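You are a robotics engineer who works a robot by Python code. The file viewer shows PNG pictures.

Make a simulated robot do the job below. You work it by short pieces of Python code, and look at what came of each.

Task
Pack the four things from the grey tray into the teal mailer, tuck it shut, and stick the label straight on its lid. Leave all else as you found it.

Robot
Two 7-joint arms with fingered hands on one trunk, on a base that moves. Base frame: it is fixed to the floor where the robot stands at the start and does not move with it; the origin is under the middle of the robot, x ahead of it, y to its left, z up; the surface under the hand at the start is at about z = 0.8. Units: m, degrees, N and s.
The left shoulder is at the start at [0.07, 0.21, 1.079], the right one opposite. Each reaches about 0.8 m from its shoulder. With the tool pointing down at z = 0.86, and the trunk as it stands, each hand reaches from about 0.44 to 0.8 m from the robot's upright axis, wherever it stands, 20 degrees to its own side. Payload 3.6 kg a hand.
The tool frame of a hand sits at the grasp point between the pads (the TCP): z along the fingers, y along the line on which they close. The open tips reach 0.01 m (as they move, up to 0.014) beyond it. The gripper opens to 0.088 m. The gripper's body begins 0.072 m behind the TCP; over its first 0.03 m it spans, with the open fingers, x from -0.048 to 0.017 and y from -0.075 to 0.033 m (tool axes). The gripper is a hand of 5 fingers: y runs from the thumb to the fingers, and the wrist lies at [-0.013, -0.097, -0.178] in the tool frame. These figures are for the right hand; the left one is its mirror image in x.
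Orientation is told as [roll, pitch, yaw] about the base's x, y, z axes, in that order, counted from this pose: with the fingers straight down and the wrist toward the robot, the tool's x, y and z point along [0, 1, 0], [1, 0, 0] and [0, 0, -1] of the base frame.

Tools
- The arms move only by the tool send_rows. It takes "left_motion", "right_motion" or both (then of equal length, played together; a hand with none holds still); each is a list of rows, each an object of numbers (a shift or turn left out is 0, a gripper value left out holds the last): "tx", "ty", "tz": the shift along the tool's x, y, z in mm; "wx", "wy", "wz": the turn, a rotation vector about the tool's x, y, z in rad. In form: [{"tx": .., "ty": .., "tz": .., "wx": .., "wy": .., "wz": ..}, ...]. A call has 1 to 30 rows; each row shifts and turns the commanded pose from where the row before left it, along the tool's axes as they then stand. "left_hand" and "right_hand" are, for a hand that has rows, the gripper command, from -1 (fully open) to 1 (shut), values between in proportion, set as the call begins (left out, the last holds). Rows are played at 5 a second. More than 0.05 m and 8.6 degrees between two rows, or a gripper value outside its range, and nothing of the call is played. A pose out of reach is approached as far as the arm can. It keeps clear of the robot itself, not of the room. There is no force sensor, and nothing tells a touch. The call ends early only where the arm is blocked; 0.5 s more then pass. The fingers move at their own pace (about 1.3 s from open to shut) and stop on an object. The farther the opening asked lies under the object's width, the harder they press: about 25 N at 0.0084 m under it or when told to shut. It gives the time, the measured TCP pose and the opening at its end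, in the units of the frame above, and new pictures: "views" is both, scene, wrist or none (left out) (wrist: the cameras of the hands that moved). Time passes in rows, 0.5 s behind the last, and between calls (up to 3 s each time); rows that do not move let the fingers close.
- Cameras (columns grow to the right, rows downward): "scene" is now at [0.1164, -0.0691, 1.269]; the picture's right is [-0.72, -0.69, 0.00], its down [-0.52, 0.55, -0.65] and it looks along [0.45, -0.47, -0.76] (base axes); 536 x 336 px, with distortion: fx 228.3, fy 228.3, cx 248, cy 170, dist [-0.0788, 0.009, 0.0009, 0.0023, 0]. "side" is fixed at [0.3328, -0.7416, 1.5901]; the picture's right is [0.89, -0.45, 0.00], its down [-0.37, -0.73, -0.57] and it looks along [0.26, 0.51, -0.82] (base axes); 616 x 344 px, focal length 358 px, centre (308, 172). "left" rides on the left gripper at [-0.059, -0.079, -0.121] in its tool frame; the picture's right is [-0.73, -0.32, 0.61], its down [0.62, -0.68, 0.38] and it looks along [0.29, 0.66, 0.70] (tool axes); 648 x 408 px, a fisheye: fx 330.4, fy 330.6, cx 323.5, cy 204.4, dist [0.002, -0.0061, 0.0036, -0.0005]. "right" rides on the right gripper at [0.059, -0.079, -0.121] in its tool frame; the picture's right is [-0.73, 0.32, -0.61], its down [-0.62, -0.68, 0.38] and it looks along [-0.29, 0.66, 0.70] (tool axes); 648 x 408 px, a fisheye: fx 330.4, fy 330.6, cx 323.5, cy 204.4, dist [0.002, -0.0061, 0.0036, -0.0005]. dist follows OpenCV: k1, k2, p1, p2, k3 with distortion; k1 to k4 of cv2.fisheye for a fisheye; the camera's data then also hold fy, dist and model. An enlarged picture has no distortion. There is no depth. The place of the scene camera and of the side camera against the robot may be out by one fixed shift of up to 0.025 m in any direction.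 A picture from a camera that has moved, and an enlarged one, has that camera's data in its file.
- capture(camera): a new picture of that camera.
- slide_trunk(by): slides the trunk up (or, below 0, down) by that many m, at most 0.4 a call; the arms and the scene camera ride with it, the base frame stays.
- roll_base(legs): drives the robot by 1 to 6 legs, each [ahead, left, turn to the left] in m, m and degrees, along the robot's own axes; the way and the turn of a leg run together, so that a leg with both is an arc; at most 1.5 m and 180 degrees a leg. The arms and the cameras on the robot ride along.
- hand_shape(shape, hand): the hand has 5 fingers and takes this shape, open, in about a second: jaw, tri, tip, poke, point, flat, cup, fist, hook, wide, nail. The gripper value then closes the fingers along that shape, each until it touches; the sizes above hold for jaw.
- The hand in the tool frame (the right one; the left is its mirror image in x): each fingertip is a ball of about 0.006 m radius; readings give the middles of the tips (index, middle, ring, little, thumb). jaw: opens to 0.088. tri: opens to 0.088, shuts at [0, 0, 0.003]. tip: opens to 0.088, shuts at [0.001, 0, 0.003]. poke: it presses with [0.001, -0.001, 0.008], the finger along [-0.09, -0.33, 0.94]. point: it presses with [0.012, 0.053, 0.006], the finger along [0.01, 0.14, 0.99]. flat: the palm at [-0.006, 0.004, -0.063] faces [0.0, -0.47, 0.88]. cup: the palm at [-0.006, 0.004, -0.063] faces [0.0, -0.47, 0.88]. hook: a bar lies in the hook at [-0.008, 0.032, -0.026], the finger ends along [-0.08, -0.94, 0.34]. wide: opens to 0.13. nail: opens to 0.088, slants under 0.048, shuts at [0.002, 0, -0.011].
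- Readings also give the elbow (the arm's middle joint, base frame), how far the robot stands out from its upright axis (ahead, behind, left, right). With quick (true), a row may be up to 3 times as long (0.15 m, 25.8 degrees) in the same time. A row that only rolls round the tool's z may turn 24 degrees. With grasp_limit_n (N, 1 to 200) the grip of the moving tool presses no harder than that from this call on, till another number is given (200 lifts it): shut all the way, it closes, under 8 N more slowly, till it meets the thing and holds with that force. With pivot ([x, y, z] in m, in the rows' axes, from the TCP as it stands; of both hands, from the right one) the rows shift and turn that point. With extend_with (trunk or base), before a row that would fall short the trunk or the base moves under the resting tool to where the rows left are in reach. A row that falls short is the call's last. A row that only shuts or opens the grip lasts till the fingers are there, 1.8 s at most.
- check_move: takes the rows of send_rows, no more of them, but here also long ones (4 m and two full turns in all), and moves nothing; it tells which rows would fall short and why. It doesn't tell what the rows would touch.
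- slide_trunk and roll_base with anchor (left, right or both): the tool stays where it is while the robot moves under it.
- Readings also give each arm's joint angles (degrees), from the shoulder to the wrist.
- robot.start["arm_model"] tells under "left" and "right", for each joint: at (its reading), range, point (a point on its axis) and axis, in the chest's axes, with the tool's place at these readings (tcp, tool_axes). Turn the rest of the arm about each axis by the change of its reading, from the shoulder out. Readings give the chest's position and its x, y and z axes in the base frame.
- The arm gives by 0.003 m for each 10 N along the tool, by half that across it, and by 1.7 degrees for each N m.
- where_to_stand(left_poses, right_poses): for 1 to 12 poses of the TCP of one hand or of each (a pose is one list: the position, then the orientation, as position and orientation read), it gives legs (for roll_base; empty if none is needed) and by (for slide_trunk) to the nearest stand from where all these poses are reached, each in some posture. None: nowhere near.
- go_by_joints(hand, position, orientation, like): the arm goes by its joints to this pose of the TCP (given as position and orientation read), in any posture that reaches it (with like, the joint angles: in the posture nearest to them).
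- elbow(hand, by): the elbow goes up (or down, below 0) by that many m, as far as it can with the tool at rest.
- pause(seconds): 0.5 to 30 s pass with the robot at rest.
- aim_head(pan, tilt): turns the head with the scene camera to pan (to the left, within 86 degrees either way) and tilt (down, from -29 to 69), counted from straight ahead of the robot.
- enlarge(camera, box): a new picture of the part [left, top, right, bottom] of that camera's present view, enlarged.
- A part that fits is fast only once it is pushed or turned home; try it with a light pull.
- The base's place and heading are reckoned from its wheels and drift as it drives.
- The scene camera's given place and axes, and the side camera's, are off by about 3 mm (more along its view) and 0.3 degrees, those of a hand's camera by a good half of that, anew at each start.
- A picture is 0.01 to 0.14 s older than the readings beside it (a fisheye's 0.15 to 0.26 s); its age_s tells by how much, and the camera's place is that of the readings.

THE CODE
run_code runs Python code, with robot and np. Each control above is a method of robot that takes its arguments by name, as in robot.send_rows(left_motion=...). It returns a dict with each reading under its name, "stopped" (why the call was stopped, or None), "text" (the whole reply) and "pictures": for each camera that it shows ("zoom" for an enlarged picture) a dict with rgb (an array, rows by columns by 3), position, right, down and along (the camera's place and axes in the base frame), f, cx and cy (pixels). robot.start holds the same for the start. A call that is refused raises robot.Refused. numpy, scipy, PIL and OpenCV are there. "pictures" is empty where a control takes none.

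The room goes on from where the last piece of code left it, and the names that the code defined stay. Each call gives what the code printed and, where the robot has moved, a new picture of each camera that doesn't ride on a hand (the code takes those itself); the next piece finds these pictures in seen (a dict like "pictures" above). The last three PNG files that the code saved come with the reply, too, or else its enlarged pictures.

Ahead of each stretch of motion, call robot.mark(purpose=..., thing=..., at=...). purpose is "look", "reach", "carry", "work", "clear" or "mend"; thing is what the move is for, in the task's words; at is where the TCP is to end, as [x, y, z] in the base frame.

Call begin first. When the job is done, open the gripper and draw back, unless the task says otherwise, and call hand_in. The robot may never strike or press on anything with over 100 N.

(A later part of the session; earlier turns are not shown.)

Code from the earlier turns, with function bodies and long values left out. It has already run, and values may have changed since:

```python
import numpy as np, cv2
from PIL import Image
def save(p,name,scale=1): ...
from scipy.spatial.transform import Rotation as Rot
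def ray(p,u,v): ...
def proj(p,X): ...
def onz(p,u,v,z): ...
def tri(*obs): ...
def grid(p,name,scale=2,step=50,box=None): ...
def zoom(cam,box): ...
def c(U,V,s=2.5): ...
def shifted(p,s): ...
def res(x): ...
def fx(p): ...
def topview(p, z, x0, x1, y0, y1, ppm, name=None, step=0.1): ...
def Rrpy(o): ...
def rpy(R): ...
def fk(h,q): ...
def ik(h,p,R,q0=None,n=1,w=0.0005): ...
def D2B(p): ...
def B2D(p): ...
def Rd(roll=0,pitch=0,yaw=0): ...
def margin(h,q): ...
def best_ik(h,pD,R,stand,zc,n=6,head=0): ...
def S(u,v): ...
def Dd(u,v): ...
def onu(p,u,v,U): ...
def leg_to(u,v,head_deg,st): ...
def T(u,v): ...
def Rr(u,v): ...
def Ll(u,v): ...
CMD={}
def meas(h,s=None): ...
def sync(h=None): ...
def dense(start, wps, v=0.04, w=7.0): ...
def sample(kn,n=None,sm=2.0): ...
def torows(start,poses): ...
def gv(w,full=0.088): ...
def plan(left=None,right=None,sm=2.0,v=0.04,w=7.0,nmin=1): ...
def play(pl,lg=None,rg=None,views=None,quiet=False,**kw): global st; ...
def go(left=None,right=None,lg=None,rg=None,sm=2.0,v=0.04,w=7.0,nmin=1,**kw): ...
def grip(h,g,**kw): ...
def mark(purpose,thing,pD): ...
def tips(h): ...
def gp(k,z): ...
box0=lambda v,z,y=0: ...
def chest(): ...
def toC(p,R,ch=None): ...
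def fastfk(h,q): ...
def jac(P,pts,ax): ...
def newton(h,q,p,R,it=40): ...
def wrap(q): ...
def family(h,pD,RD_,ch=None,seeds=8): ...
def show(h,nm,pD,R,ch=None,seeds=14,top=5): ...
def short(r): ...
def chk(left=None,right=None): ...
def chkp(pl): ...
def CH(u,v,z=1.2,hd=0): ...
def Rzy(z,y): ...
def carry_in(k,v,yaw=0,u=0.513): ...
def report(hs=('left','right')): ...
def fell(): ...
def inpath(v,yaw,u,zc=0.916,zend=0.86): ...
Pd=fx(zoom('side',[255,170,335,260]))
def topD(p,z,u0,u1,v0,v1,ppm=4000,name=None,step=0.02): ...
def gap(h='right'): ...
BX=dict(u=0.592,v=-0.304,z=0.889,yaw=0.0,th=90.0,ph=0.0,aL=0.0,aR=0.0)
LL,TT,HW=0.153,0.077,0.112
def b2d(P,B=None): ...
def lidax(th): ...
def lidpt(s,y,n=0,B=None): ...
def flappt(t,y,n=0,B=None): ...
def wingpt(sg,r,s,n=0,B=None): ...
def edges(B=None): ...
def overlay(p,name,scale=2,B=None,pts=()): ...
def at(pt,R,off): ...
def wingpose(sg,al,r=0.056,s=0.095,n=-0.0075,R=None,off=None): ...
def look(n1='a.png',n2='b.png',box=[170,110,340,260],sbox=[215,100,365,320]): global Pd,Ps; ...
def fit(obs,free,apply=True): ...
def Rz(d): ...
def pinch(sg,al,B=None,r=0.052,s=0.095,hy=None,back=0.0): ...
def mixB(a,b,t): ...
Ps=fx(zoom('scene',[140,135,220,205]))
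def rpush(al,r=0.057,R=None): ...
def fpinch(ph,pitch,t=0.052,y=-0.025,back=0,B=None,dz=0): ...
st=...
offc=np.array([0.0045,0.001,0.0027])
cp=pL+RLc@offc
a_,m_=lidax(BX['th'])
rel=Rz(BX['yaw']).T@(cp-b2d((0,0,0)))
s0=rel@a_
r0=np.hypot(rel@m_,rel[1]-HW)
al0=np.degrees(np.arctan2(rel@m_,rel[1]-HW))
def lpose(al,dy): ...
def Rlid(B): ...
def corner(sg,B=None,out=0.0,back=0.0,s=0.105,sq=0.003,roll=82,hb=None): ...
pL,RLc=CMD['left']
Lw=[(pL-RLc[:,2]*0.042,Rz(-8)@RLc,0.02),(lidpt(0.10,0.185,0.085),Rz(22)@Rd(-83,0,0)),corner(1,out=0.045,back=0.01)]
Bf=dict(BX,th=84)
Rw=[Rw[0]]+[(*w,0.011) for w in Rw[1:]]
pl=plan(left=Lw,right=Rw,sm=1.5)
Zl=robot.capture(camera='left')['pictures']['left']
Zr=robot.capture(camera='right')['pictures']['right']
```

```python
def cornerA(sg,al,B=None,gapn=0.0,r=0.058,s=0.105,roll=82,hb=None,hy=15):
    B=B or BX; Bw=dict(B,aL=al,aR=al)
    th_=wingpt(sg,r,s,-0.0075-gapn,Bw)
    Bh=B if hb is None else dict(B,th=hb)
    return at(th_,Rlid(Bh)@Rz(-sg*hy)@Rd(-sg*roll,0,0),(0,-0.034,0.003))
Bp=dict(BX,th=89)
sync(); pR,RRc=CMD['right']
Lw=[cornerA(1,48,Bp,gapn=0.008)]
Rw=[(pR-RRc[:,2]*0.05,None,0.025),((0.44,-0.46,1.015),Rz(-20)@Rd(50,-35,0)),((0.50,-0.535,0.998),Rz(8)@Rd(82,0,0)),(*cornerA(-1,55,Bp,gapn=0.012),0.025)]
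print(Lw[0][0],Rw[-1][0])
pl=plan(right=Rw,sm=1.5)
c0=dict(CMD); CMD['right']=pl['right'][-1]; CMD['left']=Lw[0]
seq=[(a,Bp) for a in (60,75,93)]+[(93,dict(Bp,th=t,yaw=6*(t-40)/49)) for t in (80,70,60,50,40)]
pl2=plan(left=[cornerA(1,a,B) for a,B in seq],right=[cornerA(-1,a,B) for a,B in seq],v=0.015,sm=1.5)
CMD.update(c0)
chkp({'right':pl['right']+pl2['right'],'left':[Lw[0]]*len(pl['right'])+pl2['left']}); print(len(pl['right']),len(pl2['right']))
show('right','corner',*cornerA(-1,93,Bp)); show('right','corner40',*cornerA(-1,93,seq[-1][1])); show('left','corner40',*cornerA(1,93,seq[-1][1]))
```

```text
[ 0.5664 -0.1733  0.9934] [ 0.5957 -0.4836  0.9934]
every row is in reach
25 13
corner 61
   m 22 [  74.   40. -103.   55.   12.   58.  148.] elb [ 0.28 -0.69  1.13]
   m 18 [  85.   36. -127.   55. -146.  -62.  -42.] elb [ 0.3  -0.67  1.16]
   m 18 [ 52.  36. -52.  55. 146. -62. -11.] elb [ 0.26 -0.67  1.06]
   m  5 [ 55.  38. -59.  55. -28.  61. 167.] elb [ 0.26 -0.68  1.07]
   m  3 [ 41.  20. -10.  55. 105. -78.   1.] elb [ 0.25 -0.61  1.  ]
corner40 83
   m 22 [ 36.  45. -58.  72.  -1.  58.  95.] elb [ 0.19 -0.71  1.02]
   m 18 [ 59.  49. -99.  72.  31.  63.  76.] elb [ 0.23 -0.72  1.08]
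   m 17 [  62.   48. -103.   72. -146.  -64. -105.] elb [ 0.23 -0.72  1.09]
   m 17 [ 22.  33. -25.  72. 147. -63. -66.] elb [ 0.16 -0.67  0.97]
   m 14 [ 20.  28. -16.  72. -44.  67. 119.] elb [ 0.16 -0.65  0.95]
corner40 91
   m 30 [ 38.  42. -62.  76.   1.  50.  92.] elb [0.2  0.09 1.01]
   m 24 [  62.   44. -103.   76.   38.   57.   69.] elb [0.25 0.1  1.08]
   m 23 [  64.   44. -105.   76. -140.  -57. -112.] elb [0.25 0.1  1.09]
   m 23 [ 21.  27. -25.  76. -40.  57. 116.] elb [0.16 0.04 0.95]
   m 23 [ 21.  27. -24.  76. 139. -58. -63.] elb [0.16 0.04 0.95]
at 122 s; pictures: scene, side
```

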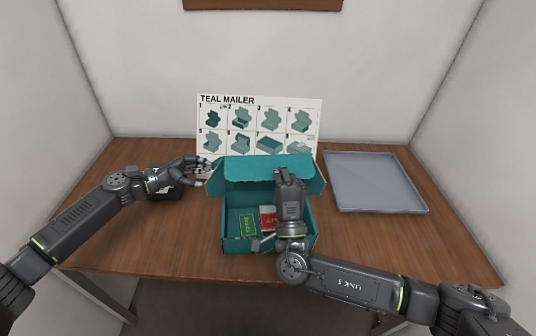

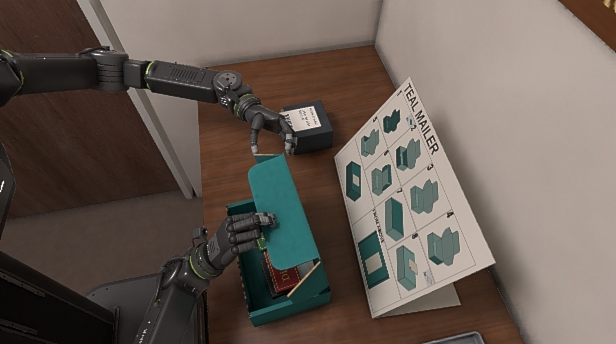

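```python
mark('clear','tuck flap of the mailer',Rw[0][0])
p1=plan(left=Lw,right=[(None,None)],v=0.02,sm=1.5,nmin=4)
play(p1,rg=gv(0.056)); print(st['right_fingertips'])
if gap()>0.035:
    mark('reach','right wing and lid of the mailer',Rw[-1][0])
    play(plan(right=Rw,sm=1.5,w=7.5))
    BX.update(th=89,ph=58)
    print(st['right_fingertips'])
look()
Zl=robot.capture(camera='left')['pictures']['left']; Zr=robot.capture(camera='right')['pictures']['right']
Image.fromarray(np.vstack([overlay(Zl,None,1.6),overlay(Zr,None,1.6)])).save('c.png')
```

```text
rows 4
left p [ 0.5673 -0.1742  0.9945] rpy [-81.4  -1.   -8.8] err mm [ 0.9 -0.9  1.1] deg [ 0.3 -0.1  0.2] w 0.0567 q [42.1, 41.3, -46.1, 75.1, 138.2, -40.7, -1.9] elb [0.216 0.096 1.033]
right p [ 0.5103 -0.3583  1.0275] rpy [ -3.7 -88.4  10.5] err mm [ 1.5 -0.4 -4.2] deg [-0.1  0.4 -0. ] w 0.0589 q [39.9, 33.1, -80.2, 104.1, -85.2, -73.9, 112.3] elb [ 0.22  -0.659  0.994]
t 123.9 stopped None chest z 1.2022
[[0.007, 0.0343, 0.0042], [-0.0083, 0.034, 0.0031], [-0.0217, -0.0051, -0.0471], [-0.0307, -0.0063, -0.0517], [-0.0005, -0.035, 0.0024]]
rows 24
right p [ 0.5967 -0.484   0.9898] rpy [81.9 -0.4 21. ] err mm [ 1.  -0.3 -3.6] deg [-0.1  0.6 -0.1] w 0.0582 q [61.2, 29.9, -57.9, 30.3, -29.9, 76.2, 162.7] elb [ 0.286 -0.64   1.079]
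t 129.1 stopped None chest z 1.2006
[[0.0071, 0.034, 0.0041], [-0.0083, 0.0337, 0.0028], [-0.0217, -0.0051, -0.0471], [-0.0307, -0.0063, -0.0517], [-0.0005, -0.035, 0.0024]]
at 129 s; pictures: scene, side, a.png, b.png, c.png
```

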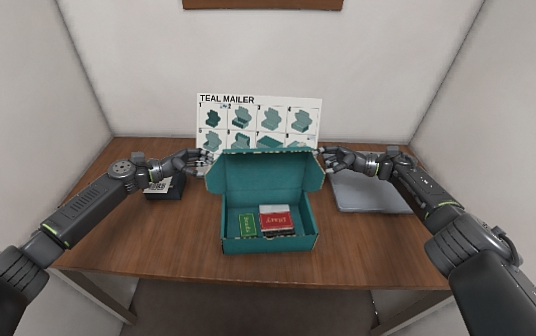

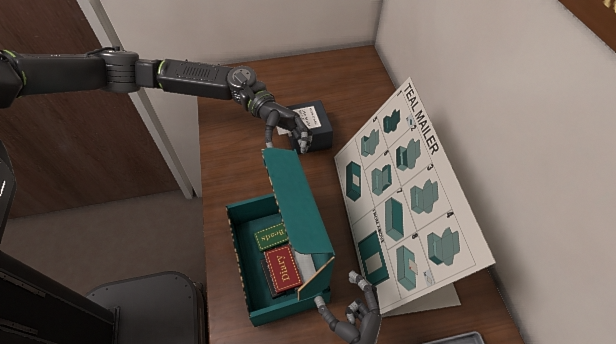

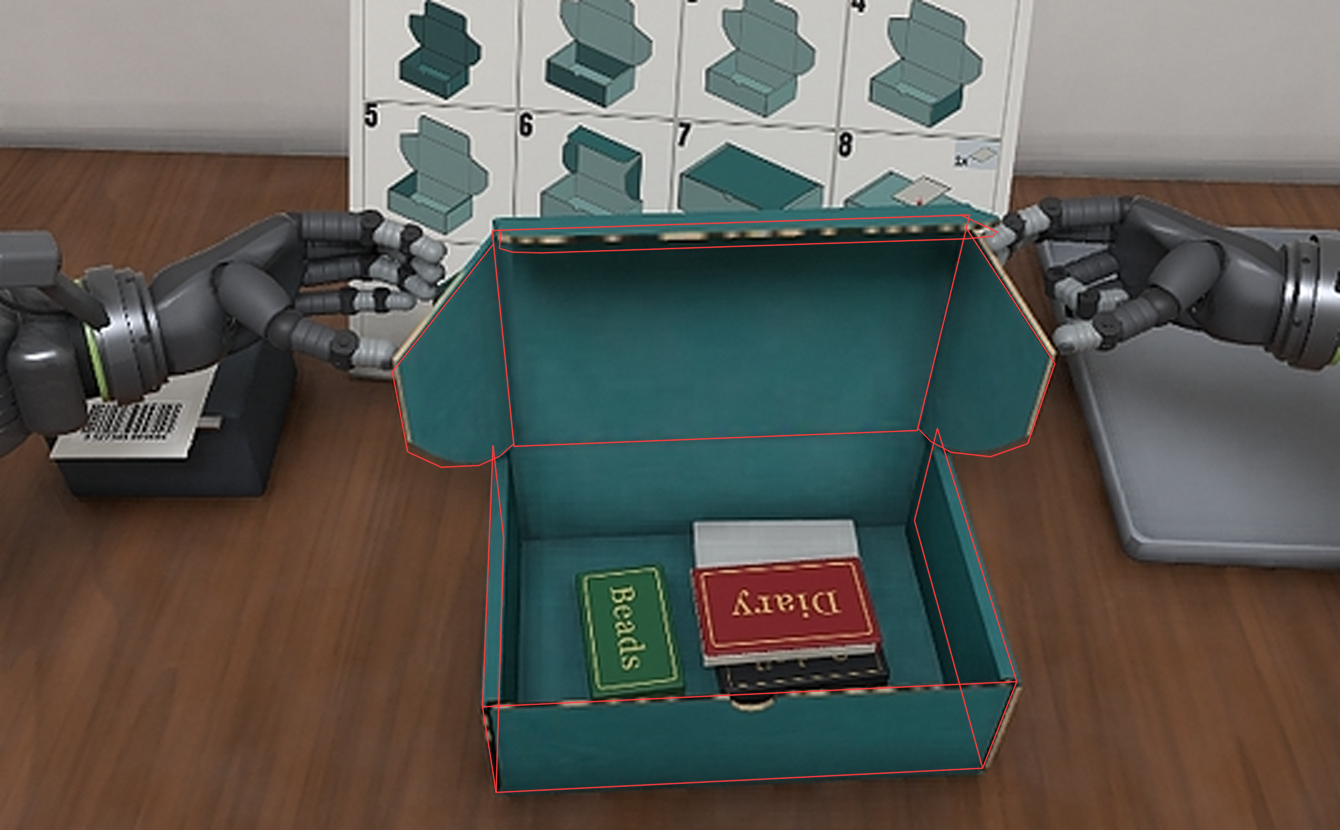

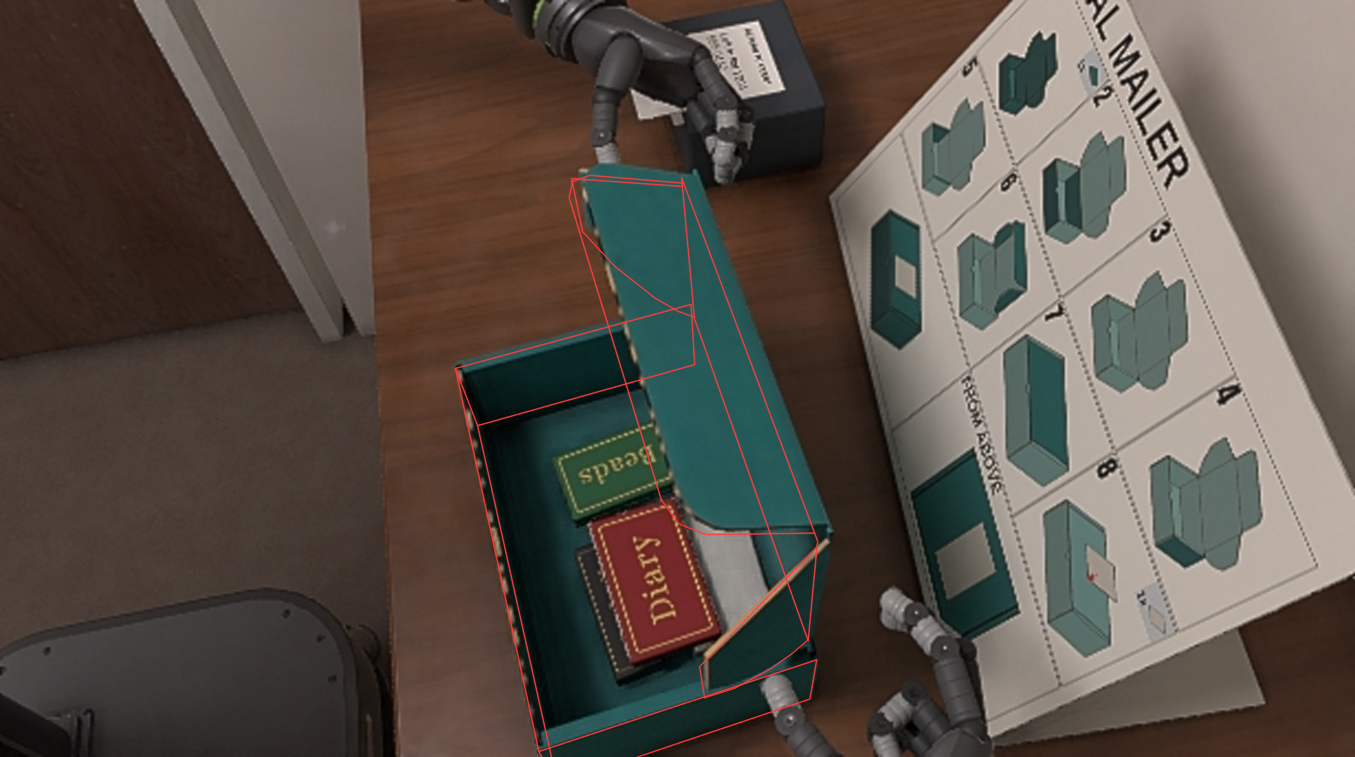

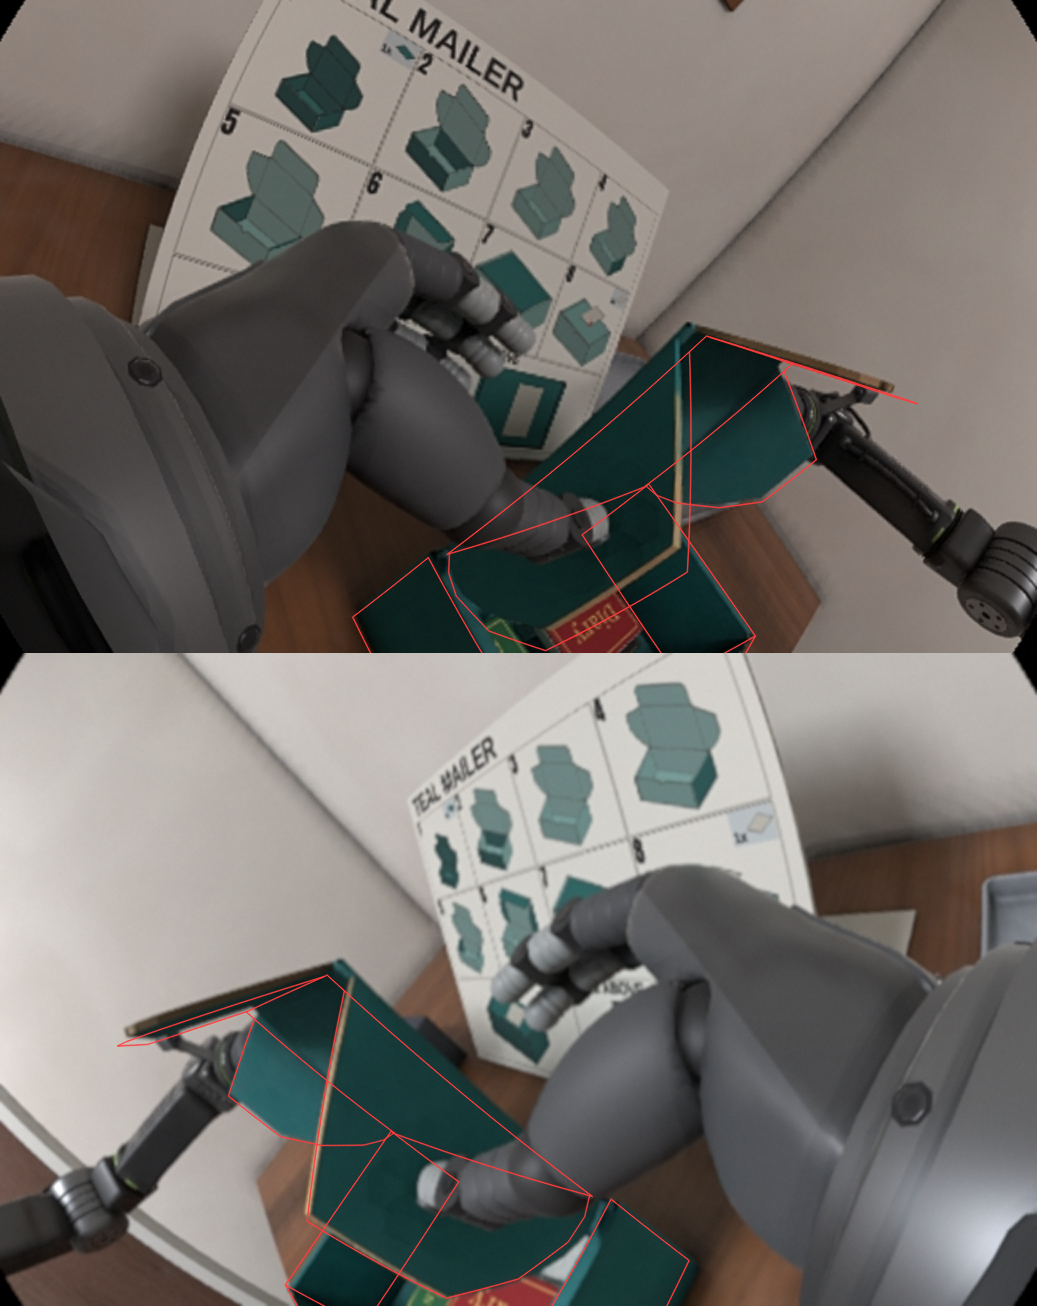

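```python
sync(); BX.update(th=90.5,u=0.5845)
ts=np.linspace(0,1,6)
Lw=[cornerA(1,51+43*t,r=0.055) for t in ts]; Rw=[cornerA(-1,66+28*t,r=0.055) for t in ts]
Lw=[(*w,1,1.4) for w in Lw]; Rw=[(*w,1,1.4) for w in Rw]
pl=plan(left=Lw,right=Rw,sm=1.5)
if chkp(pl):
    mark('work','both wings of the mailer',Rw[-1][0])
    play(pl); BX.update(aL=94,aR=94)
    print(st['right_fingertips'],st['left_fingertips'])
look()
Zl=robot.capture(camera='left')['pictures']['left']; Zr=robot.capture(camera='right')['pictures']['right']
Image.fromarray(np.vstack([overlay(Zl,None,1.6),overlay(Zr,None,1.6)])).save('c.png')
```

```text
every row is in reach
rows 10
left p [ 0.5529 -0.2209  0.9927] rpy [-82.4   0.7  -9.1] err mm [ 0.7  0.9 -0.9] deg [-0.2  0.3 -0.1] w 0.0591 q [41.6, 40.1, -49.6, 81.9, 134.4, -33.0, 4.1] elb [0.218 0.092 1.027]
right p [ 0.5743 -0.4413  0.9939] rpy [82.   0.3 21. ] err mm [-1.  -1.3  0.3] deg [-0.1 -0.2 -0.1] w 0.0561 q [55.2, 36.6, -58.3, 53.7, -29.8, 61.6, 168.5] elb [ 0.263 -0.674  1.063]
t 132.5 stopped None chest z 1.2006
[[0.0071, 0.034, 0.0041], [-0.0083, 0.0337, 0.0028], [-0.0217, -0.0051, -0.0471], [-0.0307, -0.0063, -0.0517], [-0.0002, -0.0337, 0.003]] [[-0.0045, 0.0337, 0.0035], [0.0098, 0.0337, 0.0026], [0.0235, 0.035, 0.0002], [0.036, 0.0355, -0.0113], [-0.0002, -0.0349, 0.0031]]
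at 132 s; pictures: scene, side, a.png, b.png, c.png
```

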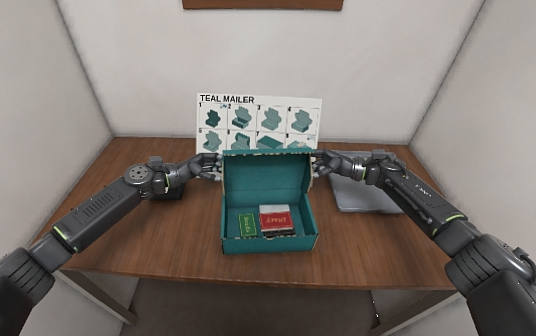

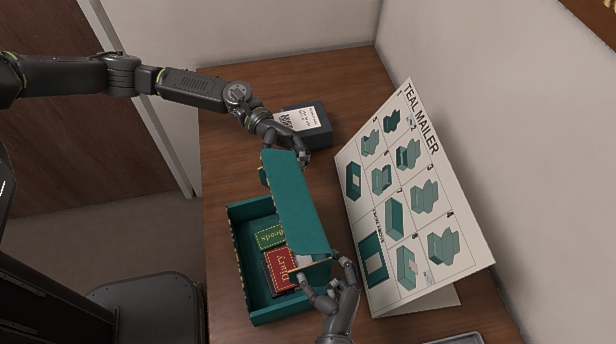

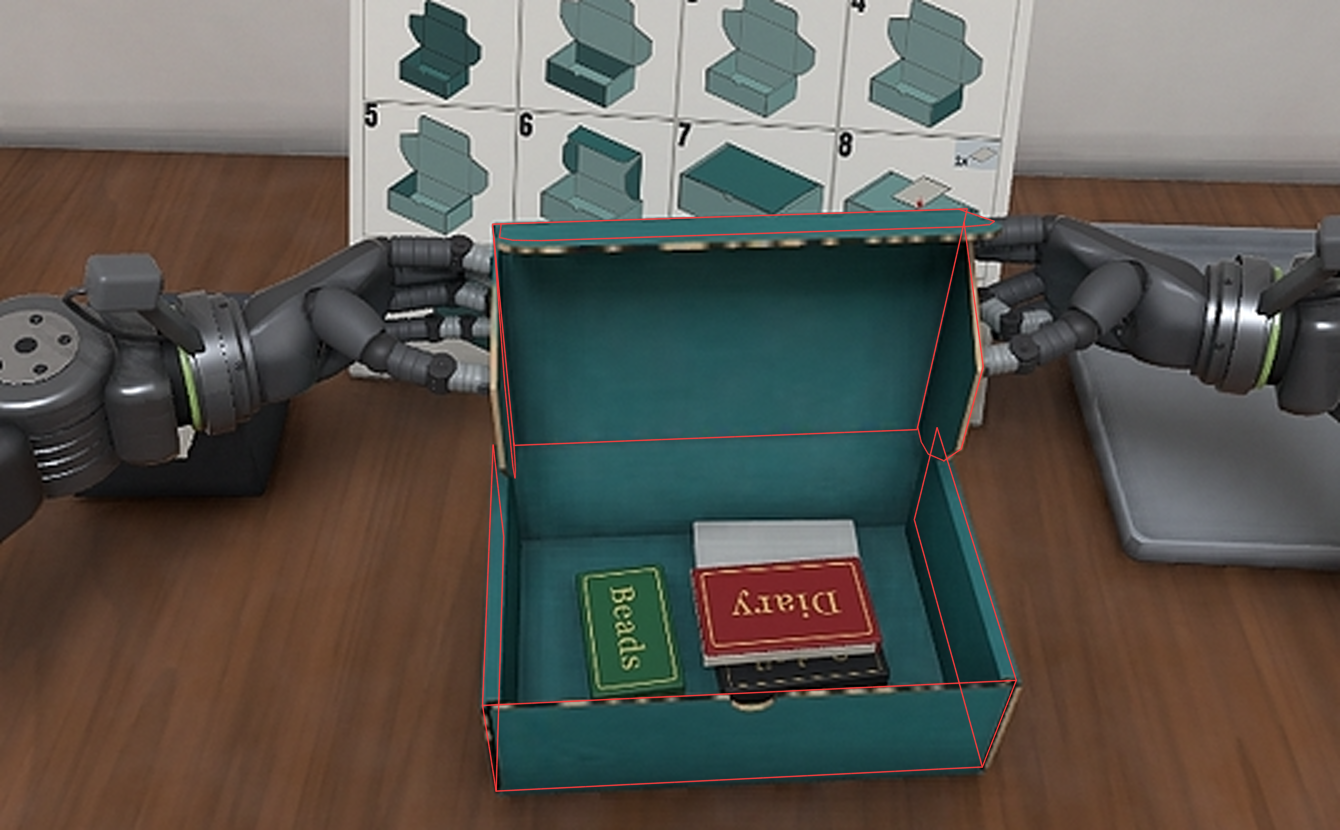

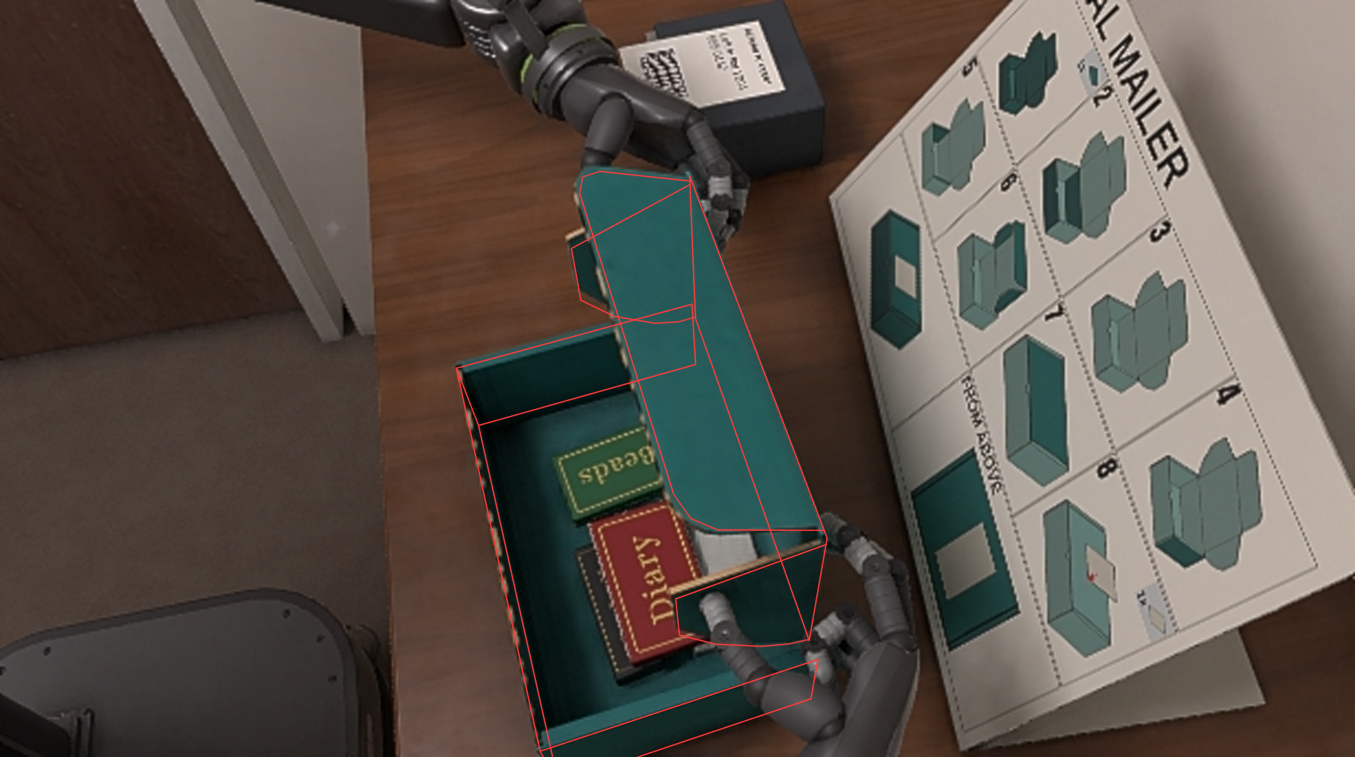

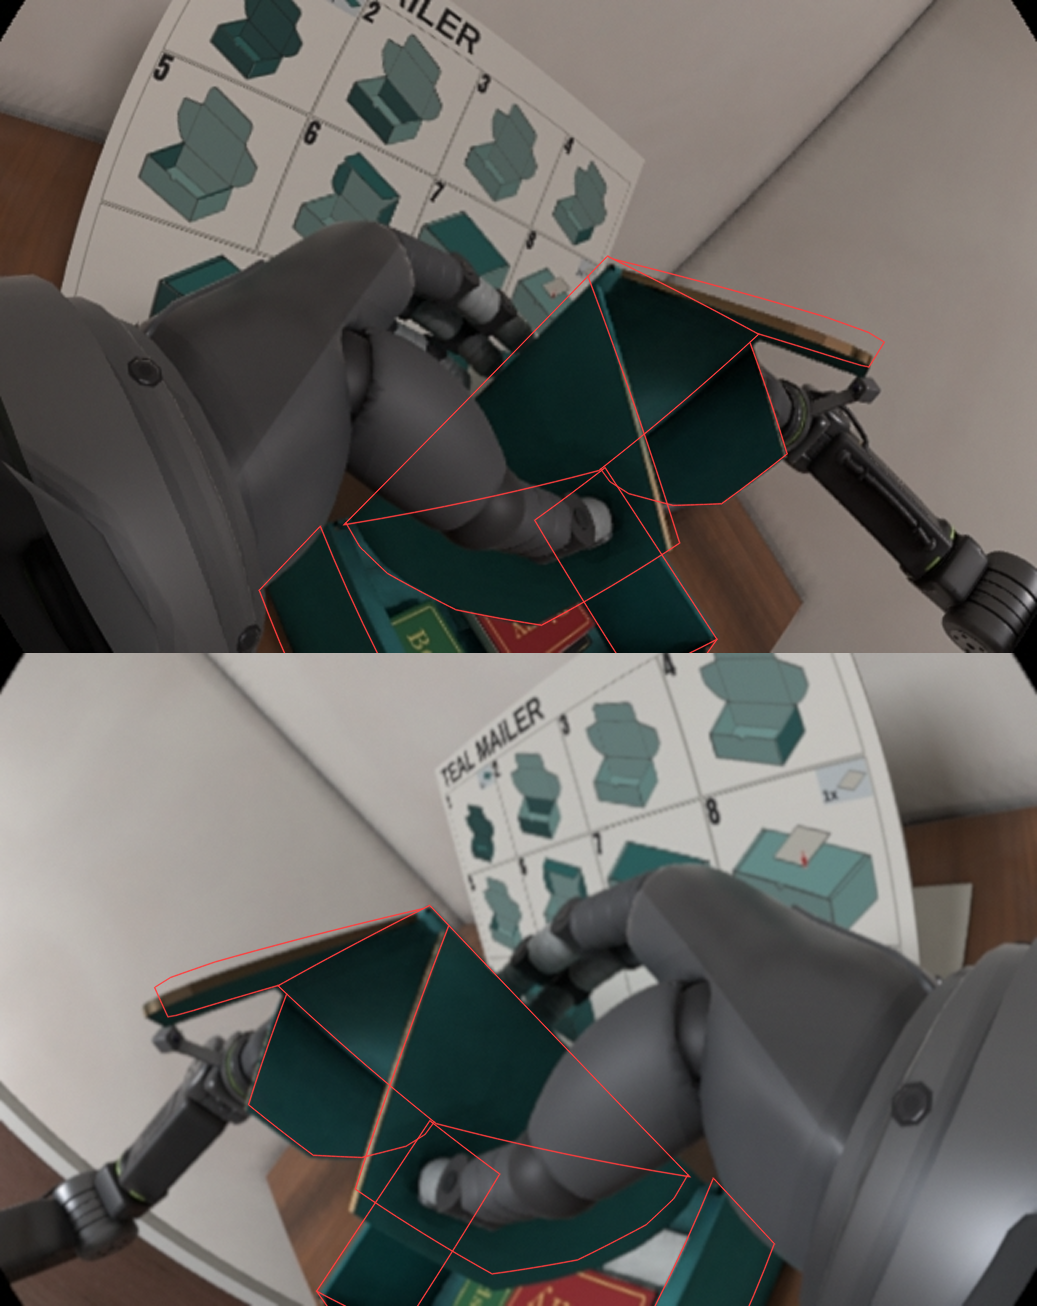

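```python
ths=[86,78,70,62,55,48,42]
Lw=[cornerA(1,96.5,dict(BX,th=t),r=0.057) for t in ths]; Rw=[cornerA(-1,95,dict(BX,th=t),r=0.057) for t in ths]
pl=plan(left=Lw,right=Rw,v=0.011,w=5,sm=1.5)
if chkp(pl):
    mark('work','lid of the mailer',Rw[-1][0])
    play(pl); BX.update(th=42)
    print(st['right_fingertips'],st['left_fingertips'])
look()
Zl=robot.capture(camera='left')['pictures']['left']; Zr=robot.capture(camera='right')['pictures']['right']
Image.fromarray(np.vstack([overlay(Zl,None,1.6),overlay(Zr,None,1.6)])).save('c.png')
```

```text
every row is in reach
rows 12
left p [ 0.479  -0.2311  0.9401] rpy [-66.  -45.9 -15.7] err mm [-0.4  1.1 -0.7] deg [-0. -0.  0.] w 0.0442 q [14.6, 26.2, -22.0, 85.6, 135.3, -47.6, -60.2] elb [0.134 0.035 0.934]
right p [ 0.4996 -0.4464  0.9402] rpy [ 65.9 -45.7  27.7] err mm [-2.6  0.2 -0.6] deg [-0.1  0.1 -0.2] w 0.0561 q [33.3, 35.8, -39.2, 61.7, -24.1, 69.4, 112.1] elb [ 0.197 -0.676  0.997]
t 135.5 stopped None chest z 1.2017
[[0.0069, 0.0333, 0.0038], [-0.0073, 0.0344, 0.0029], [-0.0217, -0.0051, -0.0471], [-0.0307, -0.0063, -0.0517], [-0.0008, -0.0349, 0.0018]] [[-0.005, 0.0303, 0.004], [0.0095, 0.0297, 0.003], [0.0232, 0.0287, 0.0006], [0.0359, 0.0258, -0.0105], [-0.0006, -0.0255, 0.0016]]
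at 135 s; pictures: scene, side, a.png, b.png, c.png
```

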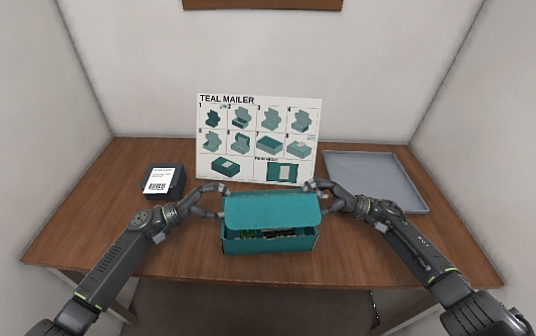

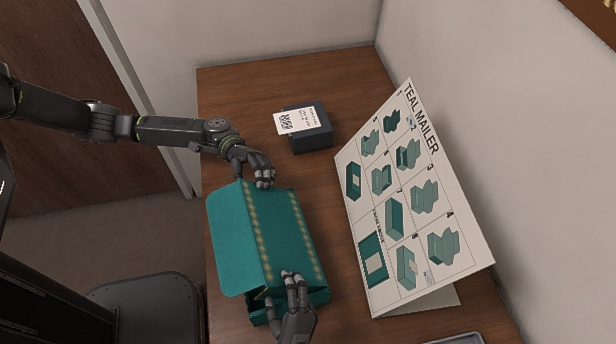

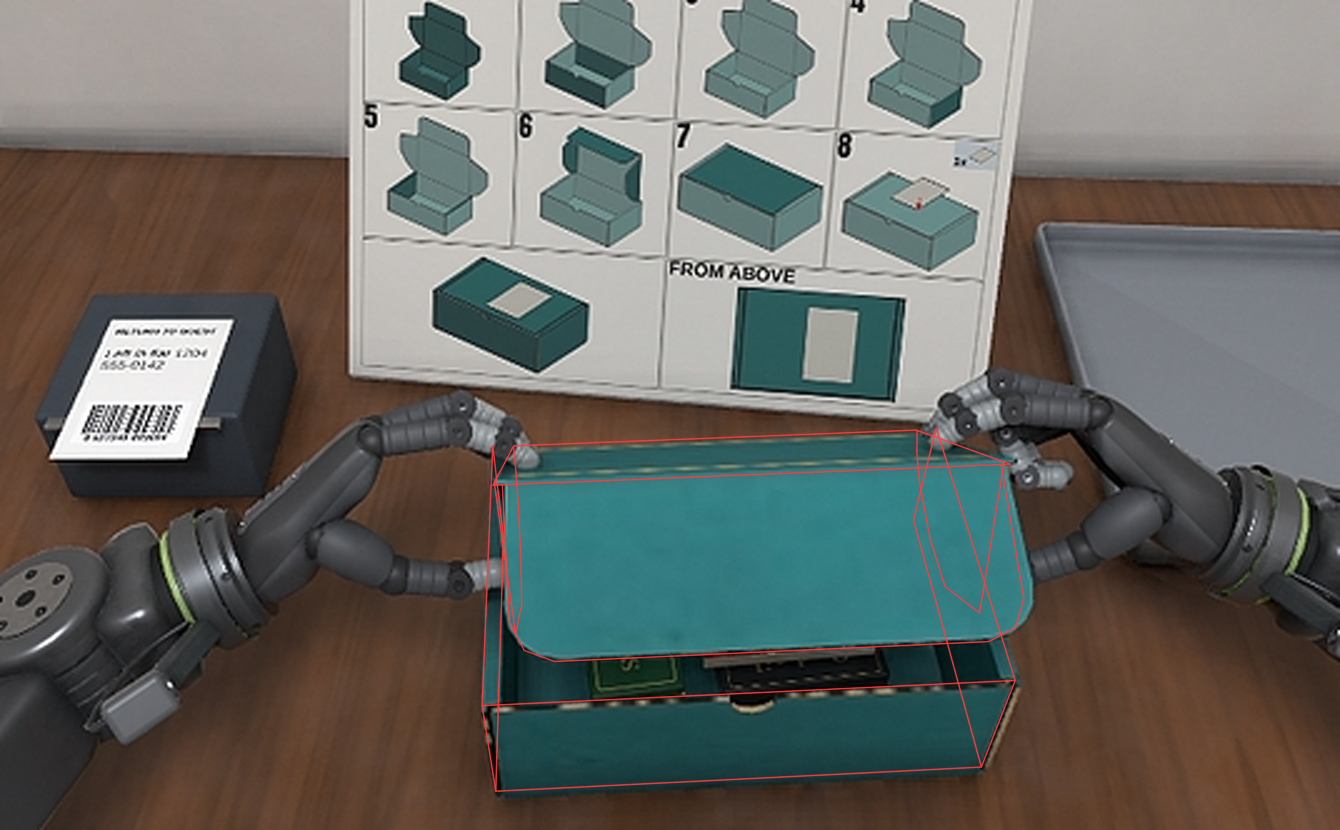

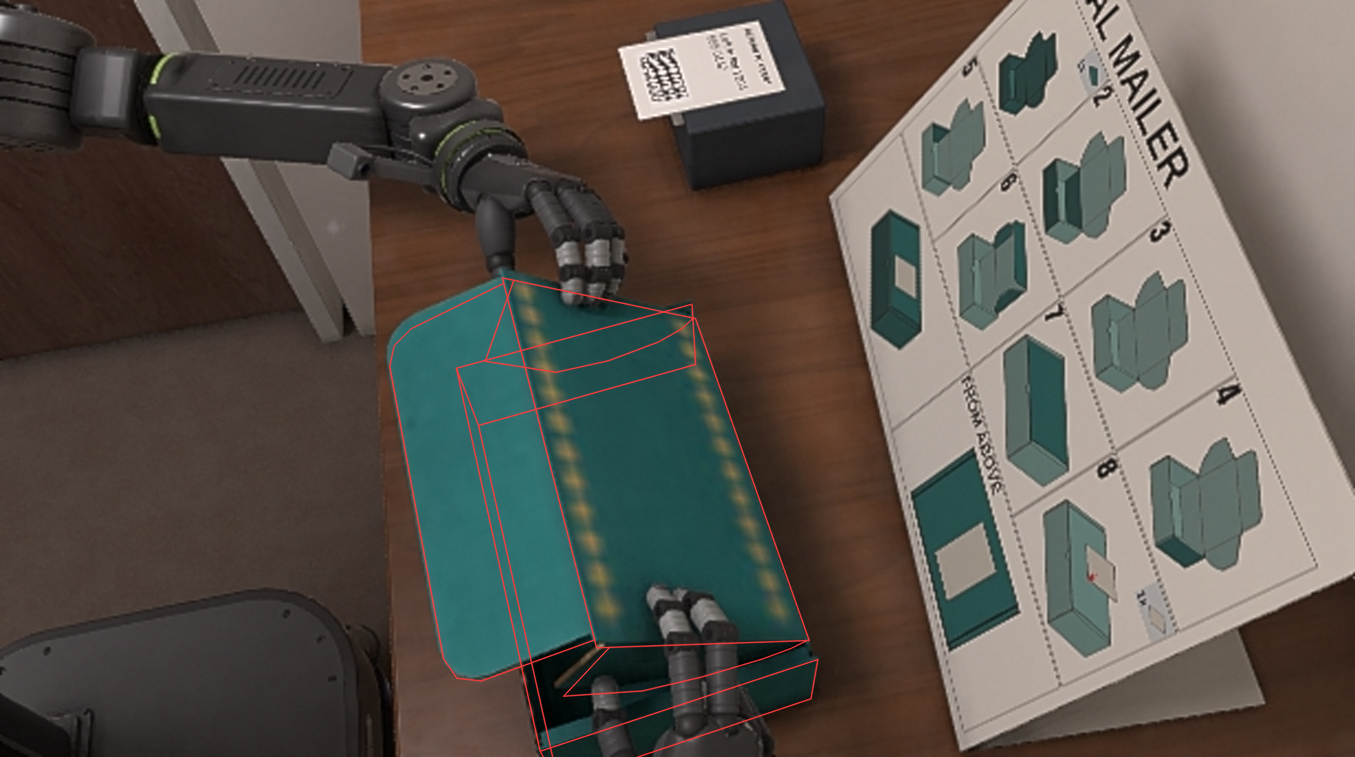

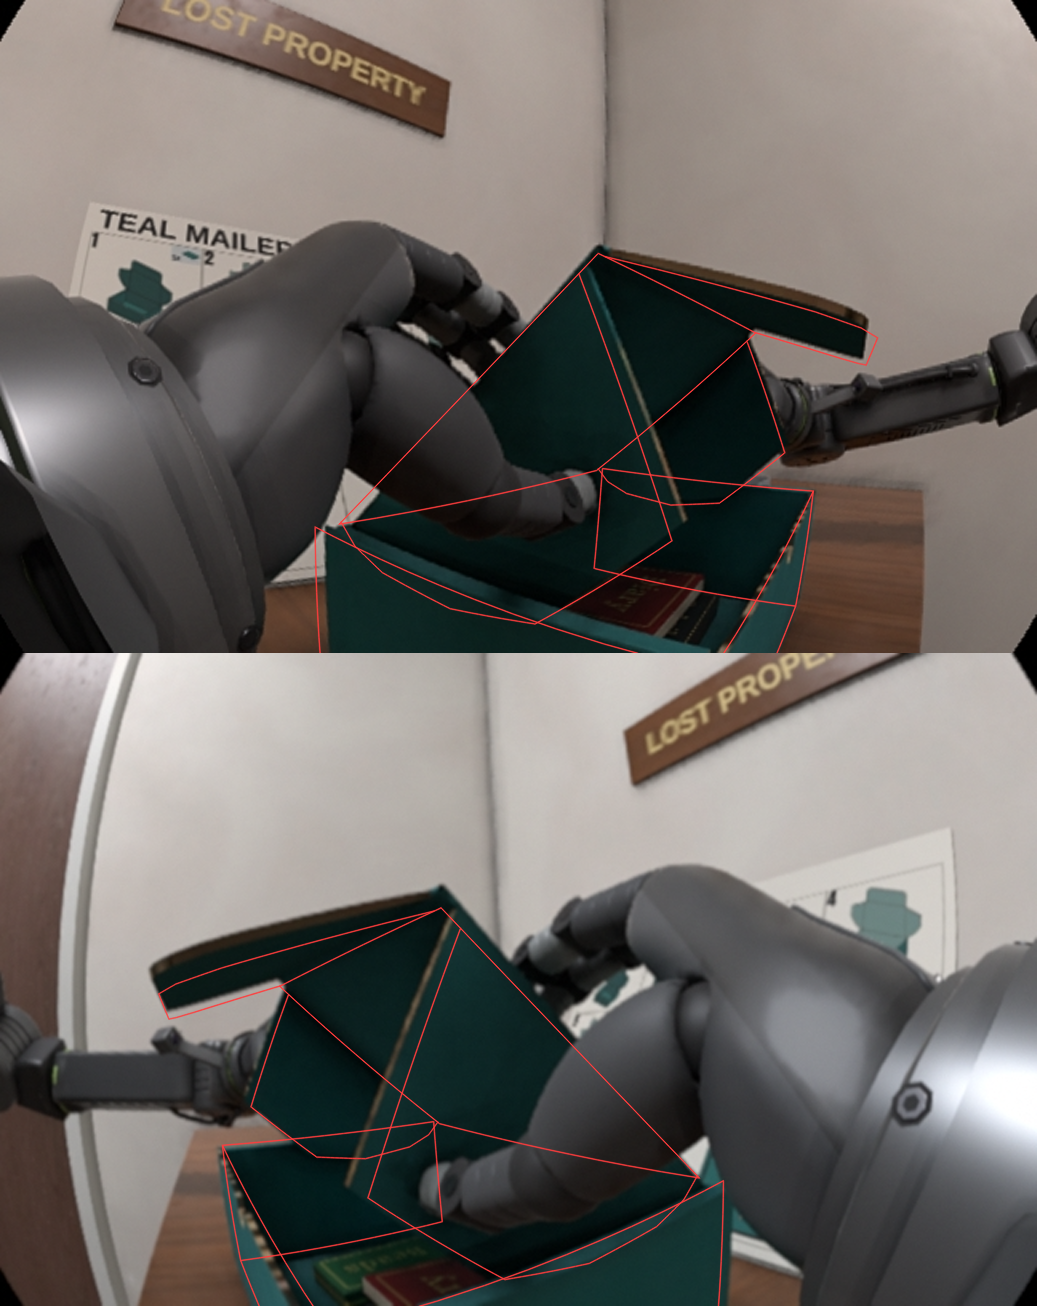

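```python
BX['aL']=BX['aR']=91
fit([(Ps,2.5,{'FLt':(482,707),'FLb':(500,793),'FRt':(1019,686),'FRb':(985,768),'lidL':(495,484),'lidR':(1012,462),'fL':(521,652),'fR':(1021,629)}),
     (Pd,2.2,{'BRb':(815,691),'BRt':(818,653),'lidR':(595,640),'lidL':(502,273),'fR':(455,677),'fL':(389,342)}),
     (Zl,1.6,{'lidL':(601,247)}),(Zr,1.6,{'lidR':(441,888-653)})],['u','v','z','yaw','th','ph'])
offT=np.array([-0.0005,-0.0345,0.003]); offF=np.array([0,0.034,0.0034])
def tuck(th,ph,pitch,t=0.053,n=0.0082,y=0.0):
    B=dict(BX,th=th,ph=ph); return at(flappt(t,y,-n,B),Rz(B['yaw'])@Rd(0,pitch,0),offT)
def fclear(pose,th):
    F=pose[0]+pose[1]@offF; rel=Rz(BX['yaw']).T@(F-b2d((0,0,0))); a,m=lidax(th); return round(rel@a,4),round(-(rel@m)-0.0082,4)
seq=[(42.5,52,-6),(42,65,-12),(41,78,-19),(39,90,-25),(37,100,-29),(35,109,-32),(30,109,-37),(24,109,-43)]
for th,ph,pt in seq:
    B=dict(BX,th=th,ph=ph); rel=lambda X:(Rz(BX['yaw']).T@(X-b2d((0,0,0)))).round(4)
    print(th,ph,fclear(tuck(th,ph,pt),th),'tip',rel(flappt(0.077,0,-0.002,B)),'thumb',rel(flappt(0.053,0,-0.0082,B)))
sync('right'); pR,RRc=CMD['right']; nl=Rz(BX['yaw'])@(-lidax(43)[1])
st0=tuck(42.5,52,-6)
Rw=[(pR-RRc[:,2]*0.028+nl*0.012,None,0.02),((0.50,-0.455,1.025),Rz(15)@Rd(40,-25,0)),(st0[0]+np.array([0,-0.01,0.035]),st0[1]),(*st0,0.02)]
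plA=plan(right=Rw,sm=1.5)
c0=dict(CMD); CMD['right']=plA['right'][-1]
plB=plan(right=[tuck(*s_) for s_ in seq[1:]],v=0.012,sm=1.5); CMD.update(c0)
chkp({'right':plA['right']+plB['right']}); print(len(plA['right']),len(plB['right']))
```

```text
{'u': 0.583, 'v': -0.3278, 'z': 0.8901, 'yaw': 6.4939, 'th': 42.2993, 'ph': 57.9467, 'aL': 91.0, 'aR': 91.0}
{'FLt': 0.3, 'FLb': 2.4, 'FRt': 3.5, 'FRb': 1.7, 'lidL': 1.4, 'lidR': 2.7, 'fL': 0.9, 'fR': 0.1, 'BRb': 4.6, 'BRt': 2.1}
42.5 52 (np.float64(0.1464), np.float64(0.0061)) tip [-0.1891 -0.      0.0926] thumb [-0.1664  0.      0.1027]
42 65 (np.float64(0.1422), np.float64(0.0024)) tip [-0.1854 -0.      0.0741] thumb [-0.1657  0.      0.0892]
41 78 (np.float64(0.1374), np.float64(0.0008)) tip [-0.1782  0.      0.0556] thumb [-0.1627 -0.      0.075 ]
39 90 (np.float64(0.1308), np.float64(0.0002)) tip [-0.1689  0.      0.0377] thumb [-0.1586 -0.      0.0603]
37 100 (np.float64(0.1236), np.float64(0.0006)) tip [-0.1589 -0.      0.0244] thumb [-0.1536  0.      0.0486]
35 109 (np.float64(0.1164), np.float64(0.0019)) tip [-0.1485  0.      0.0143] thumb [-0.1478 -0.      0.0391]
30 109 (np.float64(0.1164), np.float64(0.0019)) tip [-0.1492 -0.      0.0013] thumb [-0.1507 -0.      0.026 ]
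24 109 (np.float64(0.1164), np.float64(0.0019)) tip [-0.1485  0.     -0.0143] thumb [-0.1526  0.      0.0101]
right hand would fall short: row 24, 25, 26, 27 (row 24: joint 3, 6 at its end (1 is at the shoulder); short by 0.005 m and 2.0 degrees; another posture of the arm reaches the last pose; with extend_with the robot looks for a place from which the rows are in reach)
18 9
at 135 s; pictures: scene, side
```

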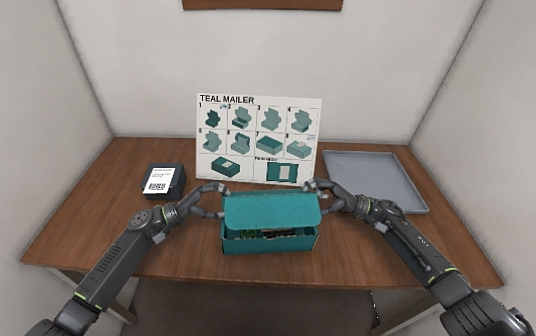

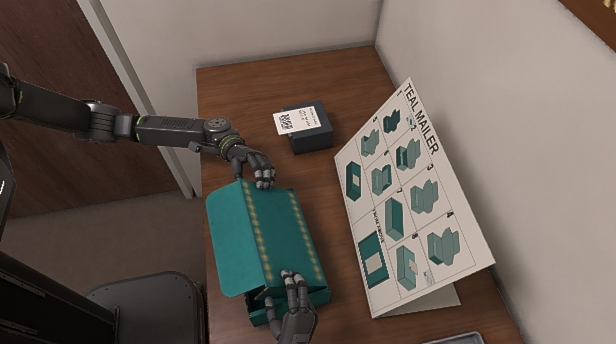

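```python
def tuck(th,ph,pitch,lean=0,t=0.053,n=0.0082,y=0.0):
    B=dict(BX,th=th,ph=ph); R=Rz(B['yaw'])@Rd(0,pitch,0)@Rot.from_euler('y',lean,degrees=True).as_matrix()
    return at(flappt(t,y,-n,B),R,offT)
print(tuck(42,60,-10,25)[1][:,2])
for lean in (0,25):
    show('right','start',*tuck(42.5,52,-6,lean),top=4); show('right','end',*tuck(24,109,-43,lean),top=4)
for lean in (15,25,35):
    st0=tuck(42.5,52,-6,lean)
    Rw=[(pR-RRc[:,2]*0.028+nl*0.012,None,0.02),((0.50,-0.455,1.025),Rz(12)@Rd(48,-25,0)),(st0[0]+np.array([0,-0.01,0.035]),st0[1]),(*st0,0.02)]
    plA=plan(right=Rw,sm=1.5)
    c0=dict(CMD); CMD['right']=plA['right'][-1]
    plB=plan(right=[tuck(*s_,lean) for s_ in seq[1:]],v=0.012,sm=1.5); CMD.update(c0)
    chkp({'right':plA['right']+plB['right']})
```

```text
[ 0.1086  0.4377 -0.8925]
start 37
   m 19 [ 119.   24. -127.  124.   50.  -61.  110.] elb [ 0.3  -0.61  1.32]
   m 19 [ 117.   25. -126.  124. -130.   62.  -72.] elb [ 0.3  -0.62  1.32]
end 62
   m 21 [  -5.    6.  -32.  123.  142.   44. -143.] elb [ 0.03 -0.53  0.89]
   m 21 [  9.  23. -49. 123. -41. -59.  60.] elb [ 0.1  -0.61  0.92]
   m 17 [-11.  -5. -24. 123. -31. -36.  19.] elb [ 0.   -0.47  0.9 ]
   m  8 [  31.   34.  -72.  123.  142.   73. -102.] elb [ 0.18 -0.66  0.97]
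start 81
   m 17 [ 109.   42. -123.  126. -145.   42.  -64.] elb [ 0.27 -0.7   1.27]
   m 17 [  73.   48.  -82.  126. -140.   59.  -92.] elb [ 0.26 -0.72  1.14]
   m 17 [ 64.  47. -73. 126.  40. -63.  82.] elb [ 0.25 -0.72  1.11]
   m 17 [ 101.   45. -114.  126.   37.  -46.  107.] elb [ 0.27 -0.71  1.23]
end 112
   m 22 [ 32.  46. -71. 122. 141.  43. -75.] elb [ 0.17 -0.71  1.01]
   m 22 [  64.   47. -108.  122.  -42.  -58.  127.] elb [ 0.24 -0.71  1.09]
   m 22 [ 29.  46. -68. 122. -38. -42. 102.] elb [ 0.16 -0.71  1.  ]
   m 22 [-10.  -0. -12. 122.  27. -32. -10.] elb [ 0.01 -0.5   0.89]
every row is in reach
every row is in reach
every row is in reach
at 135 s; pictures: scene, side
```

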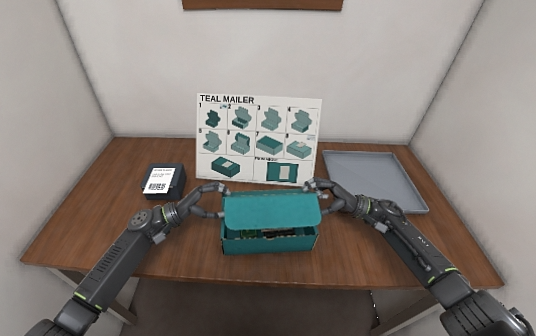

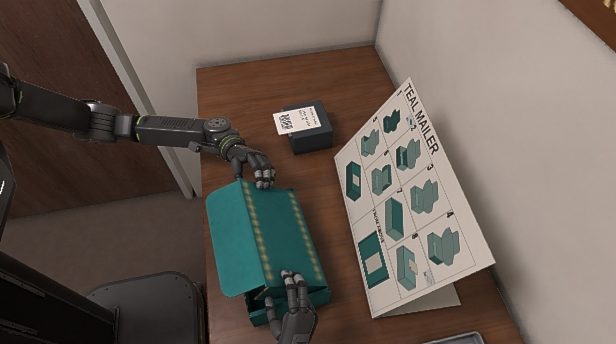

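```python
lean=16
st0=tuck(42.5,52,-8,lean)
Rw=[(pR-RRc[:,2]*0.028+nl*0.012,None,0.02),((0.50,-0.455,1.03),Rz(12)@Rd(48,-25,0)),(st0[0]+np.array([0,-0.01,0.035]),st0[1]),(*st0,0.02)]
mark('reach','tuck flap of the mailer',st0[0])
play(plan(right=Rw,sm=1.5)); report(['left']); print(st['left_fingertips'],st['right_fingertips'])
look(box=[170,150,340,270],sbox=[190,150,350,340])
Zl=robot.capture(camera='left')['pictures']['left']; Zr=robot.capture(camera='right')['pictures']['right']
Image.fromarray(np.vstack([overlay(Zl,None,1.6),overlay(Zr,None,1.6)])).save('c.png')
```

```text
rows 16
right p [ 0.4529 -0.3441  1.0001] rpy [16.1 -8.2  6.7] err mm [ 1.7 -0.9 -0.5] deg [ 0.1 -0.2  0.2] w 0.0553 q [122.8, 29.0, -137.3, 127.2, 31.9, -43.8, 128.9] elb [ 0.285 -0.643  1.334]
t 139.4 stopped None chest z 1.2025
left p [ 0.4795 -0.23    0.9412] rpy [-66.1 -45.9 -15.7] err mm [0.1 2.1 0.4] deg [-0.1  0.  -0. ] w 0.0461 q [14.5, 26.1, -22.0, 85.4, 135.3, -47.7, -60.3] elb [0.135 0.034 0.936]
t 139.4 stopped None chest z 1.2025
[[-0.005, 0.0303, 0.004], [0.009, 0.0289, 0.004], [0.0232, 0.0287, 0.0006], [0.0366, 0.0246, -0.0108], [-0.0002, -0.0303, 0.002]] [[0.0064, 0.0341, 0.0033], [-0.0073, 0.0344, 0.0029], [-0.0217, -0.0051, -0.0471], [-0.0307, -0.0063, -0.0517], [-0.0004, -0.0346, 0.0025]]
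at 139 s; pictures: scene, side, a.png, b.png, c.png
```

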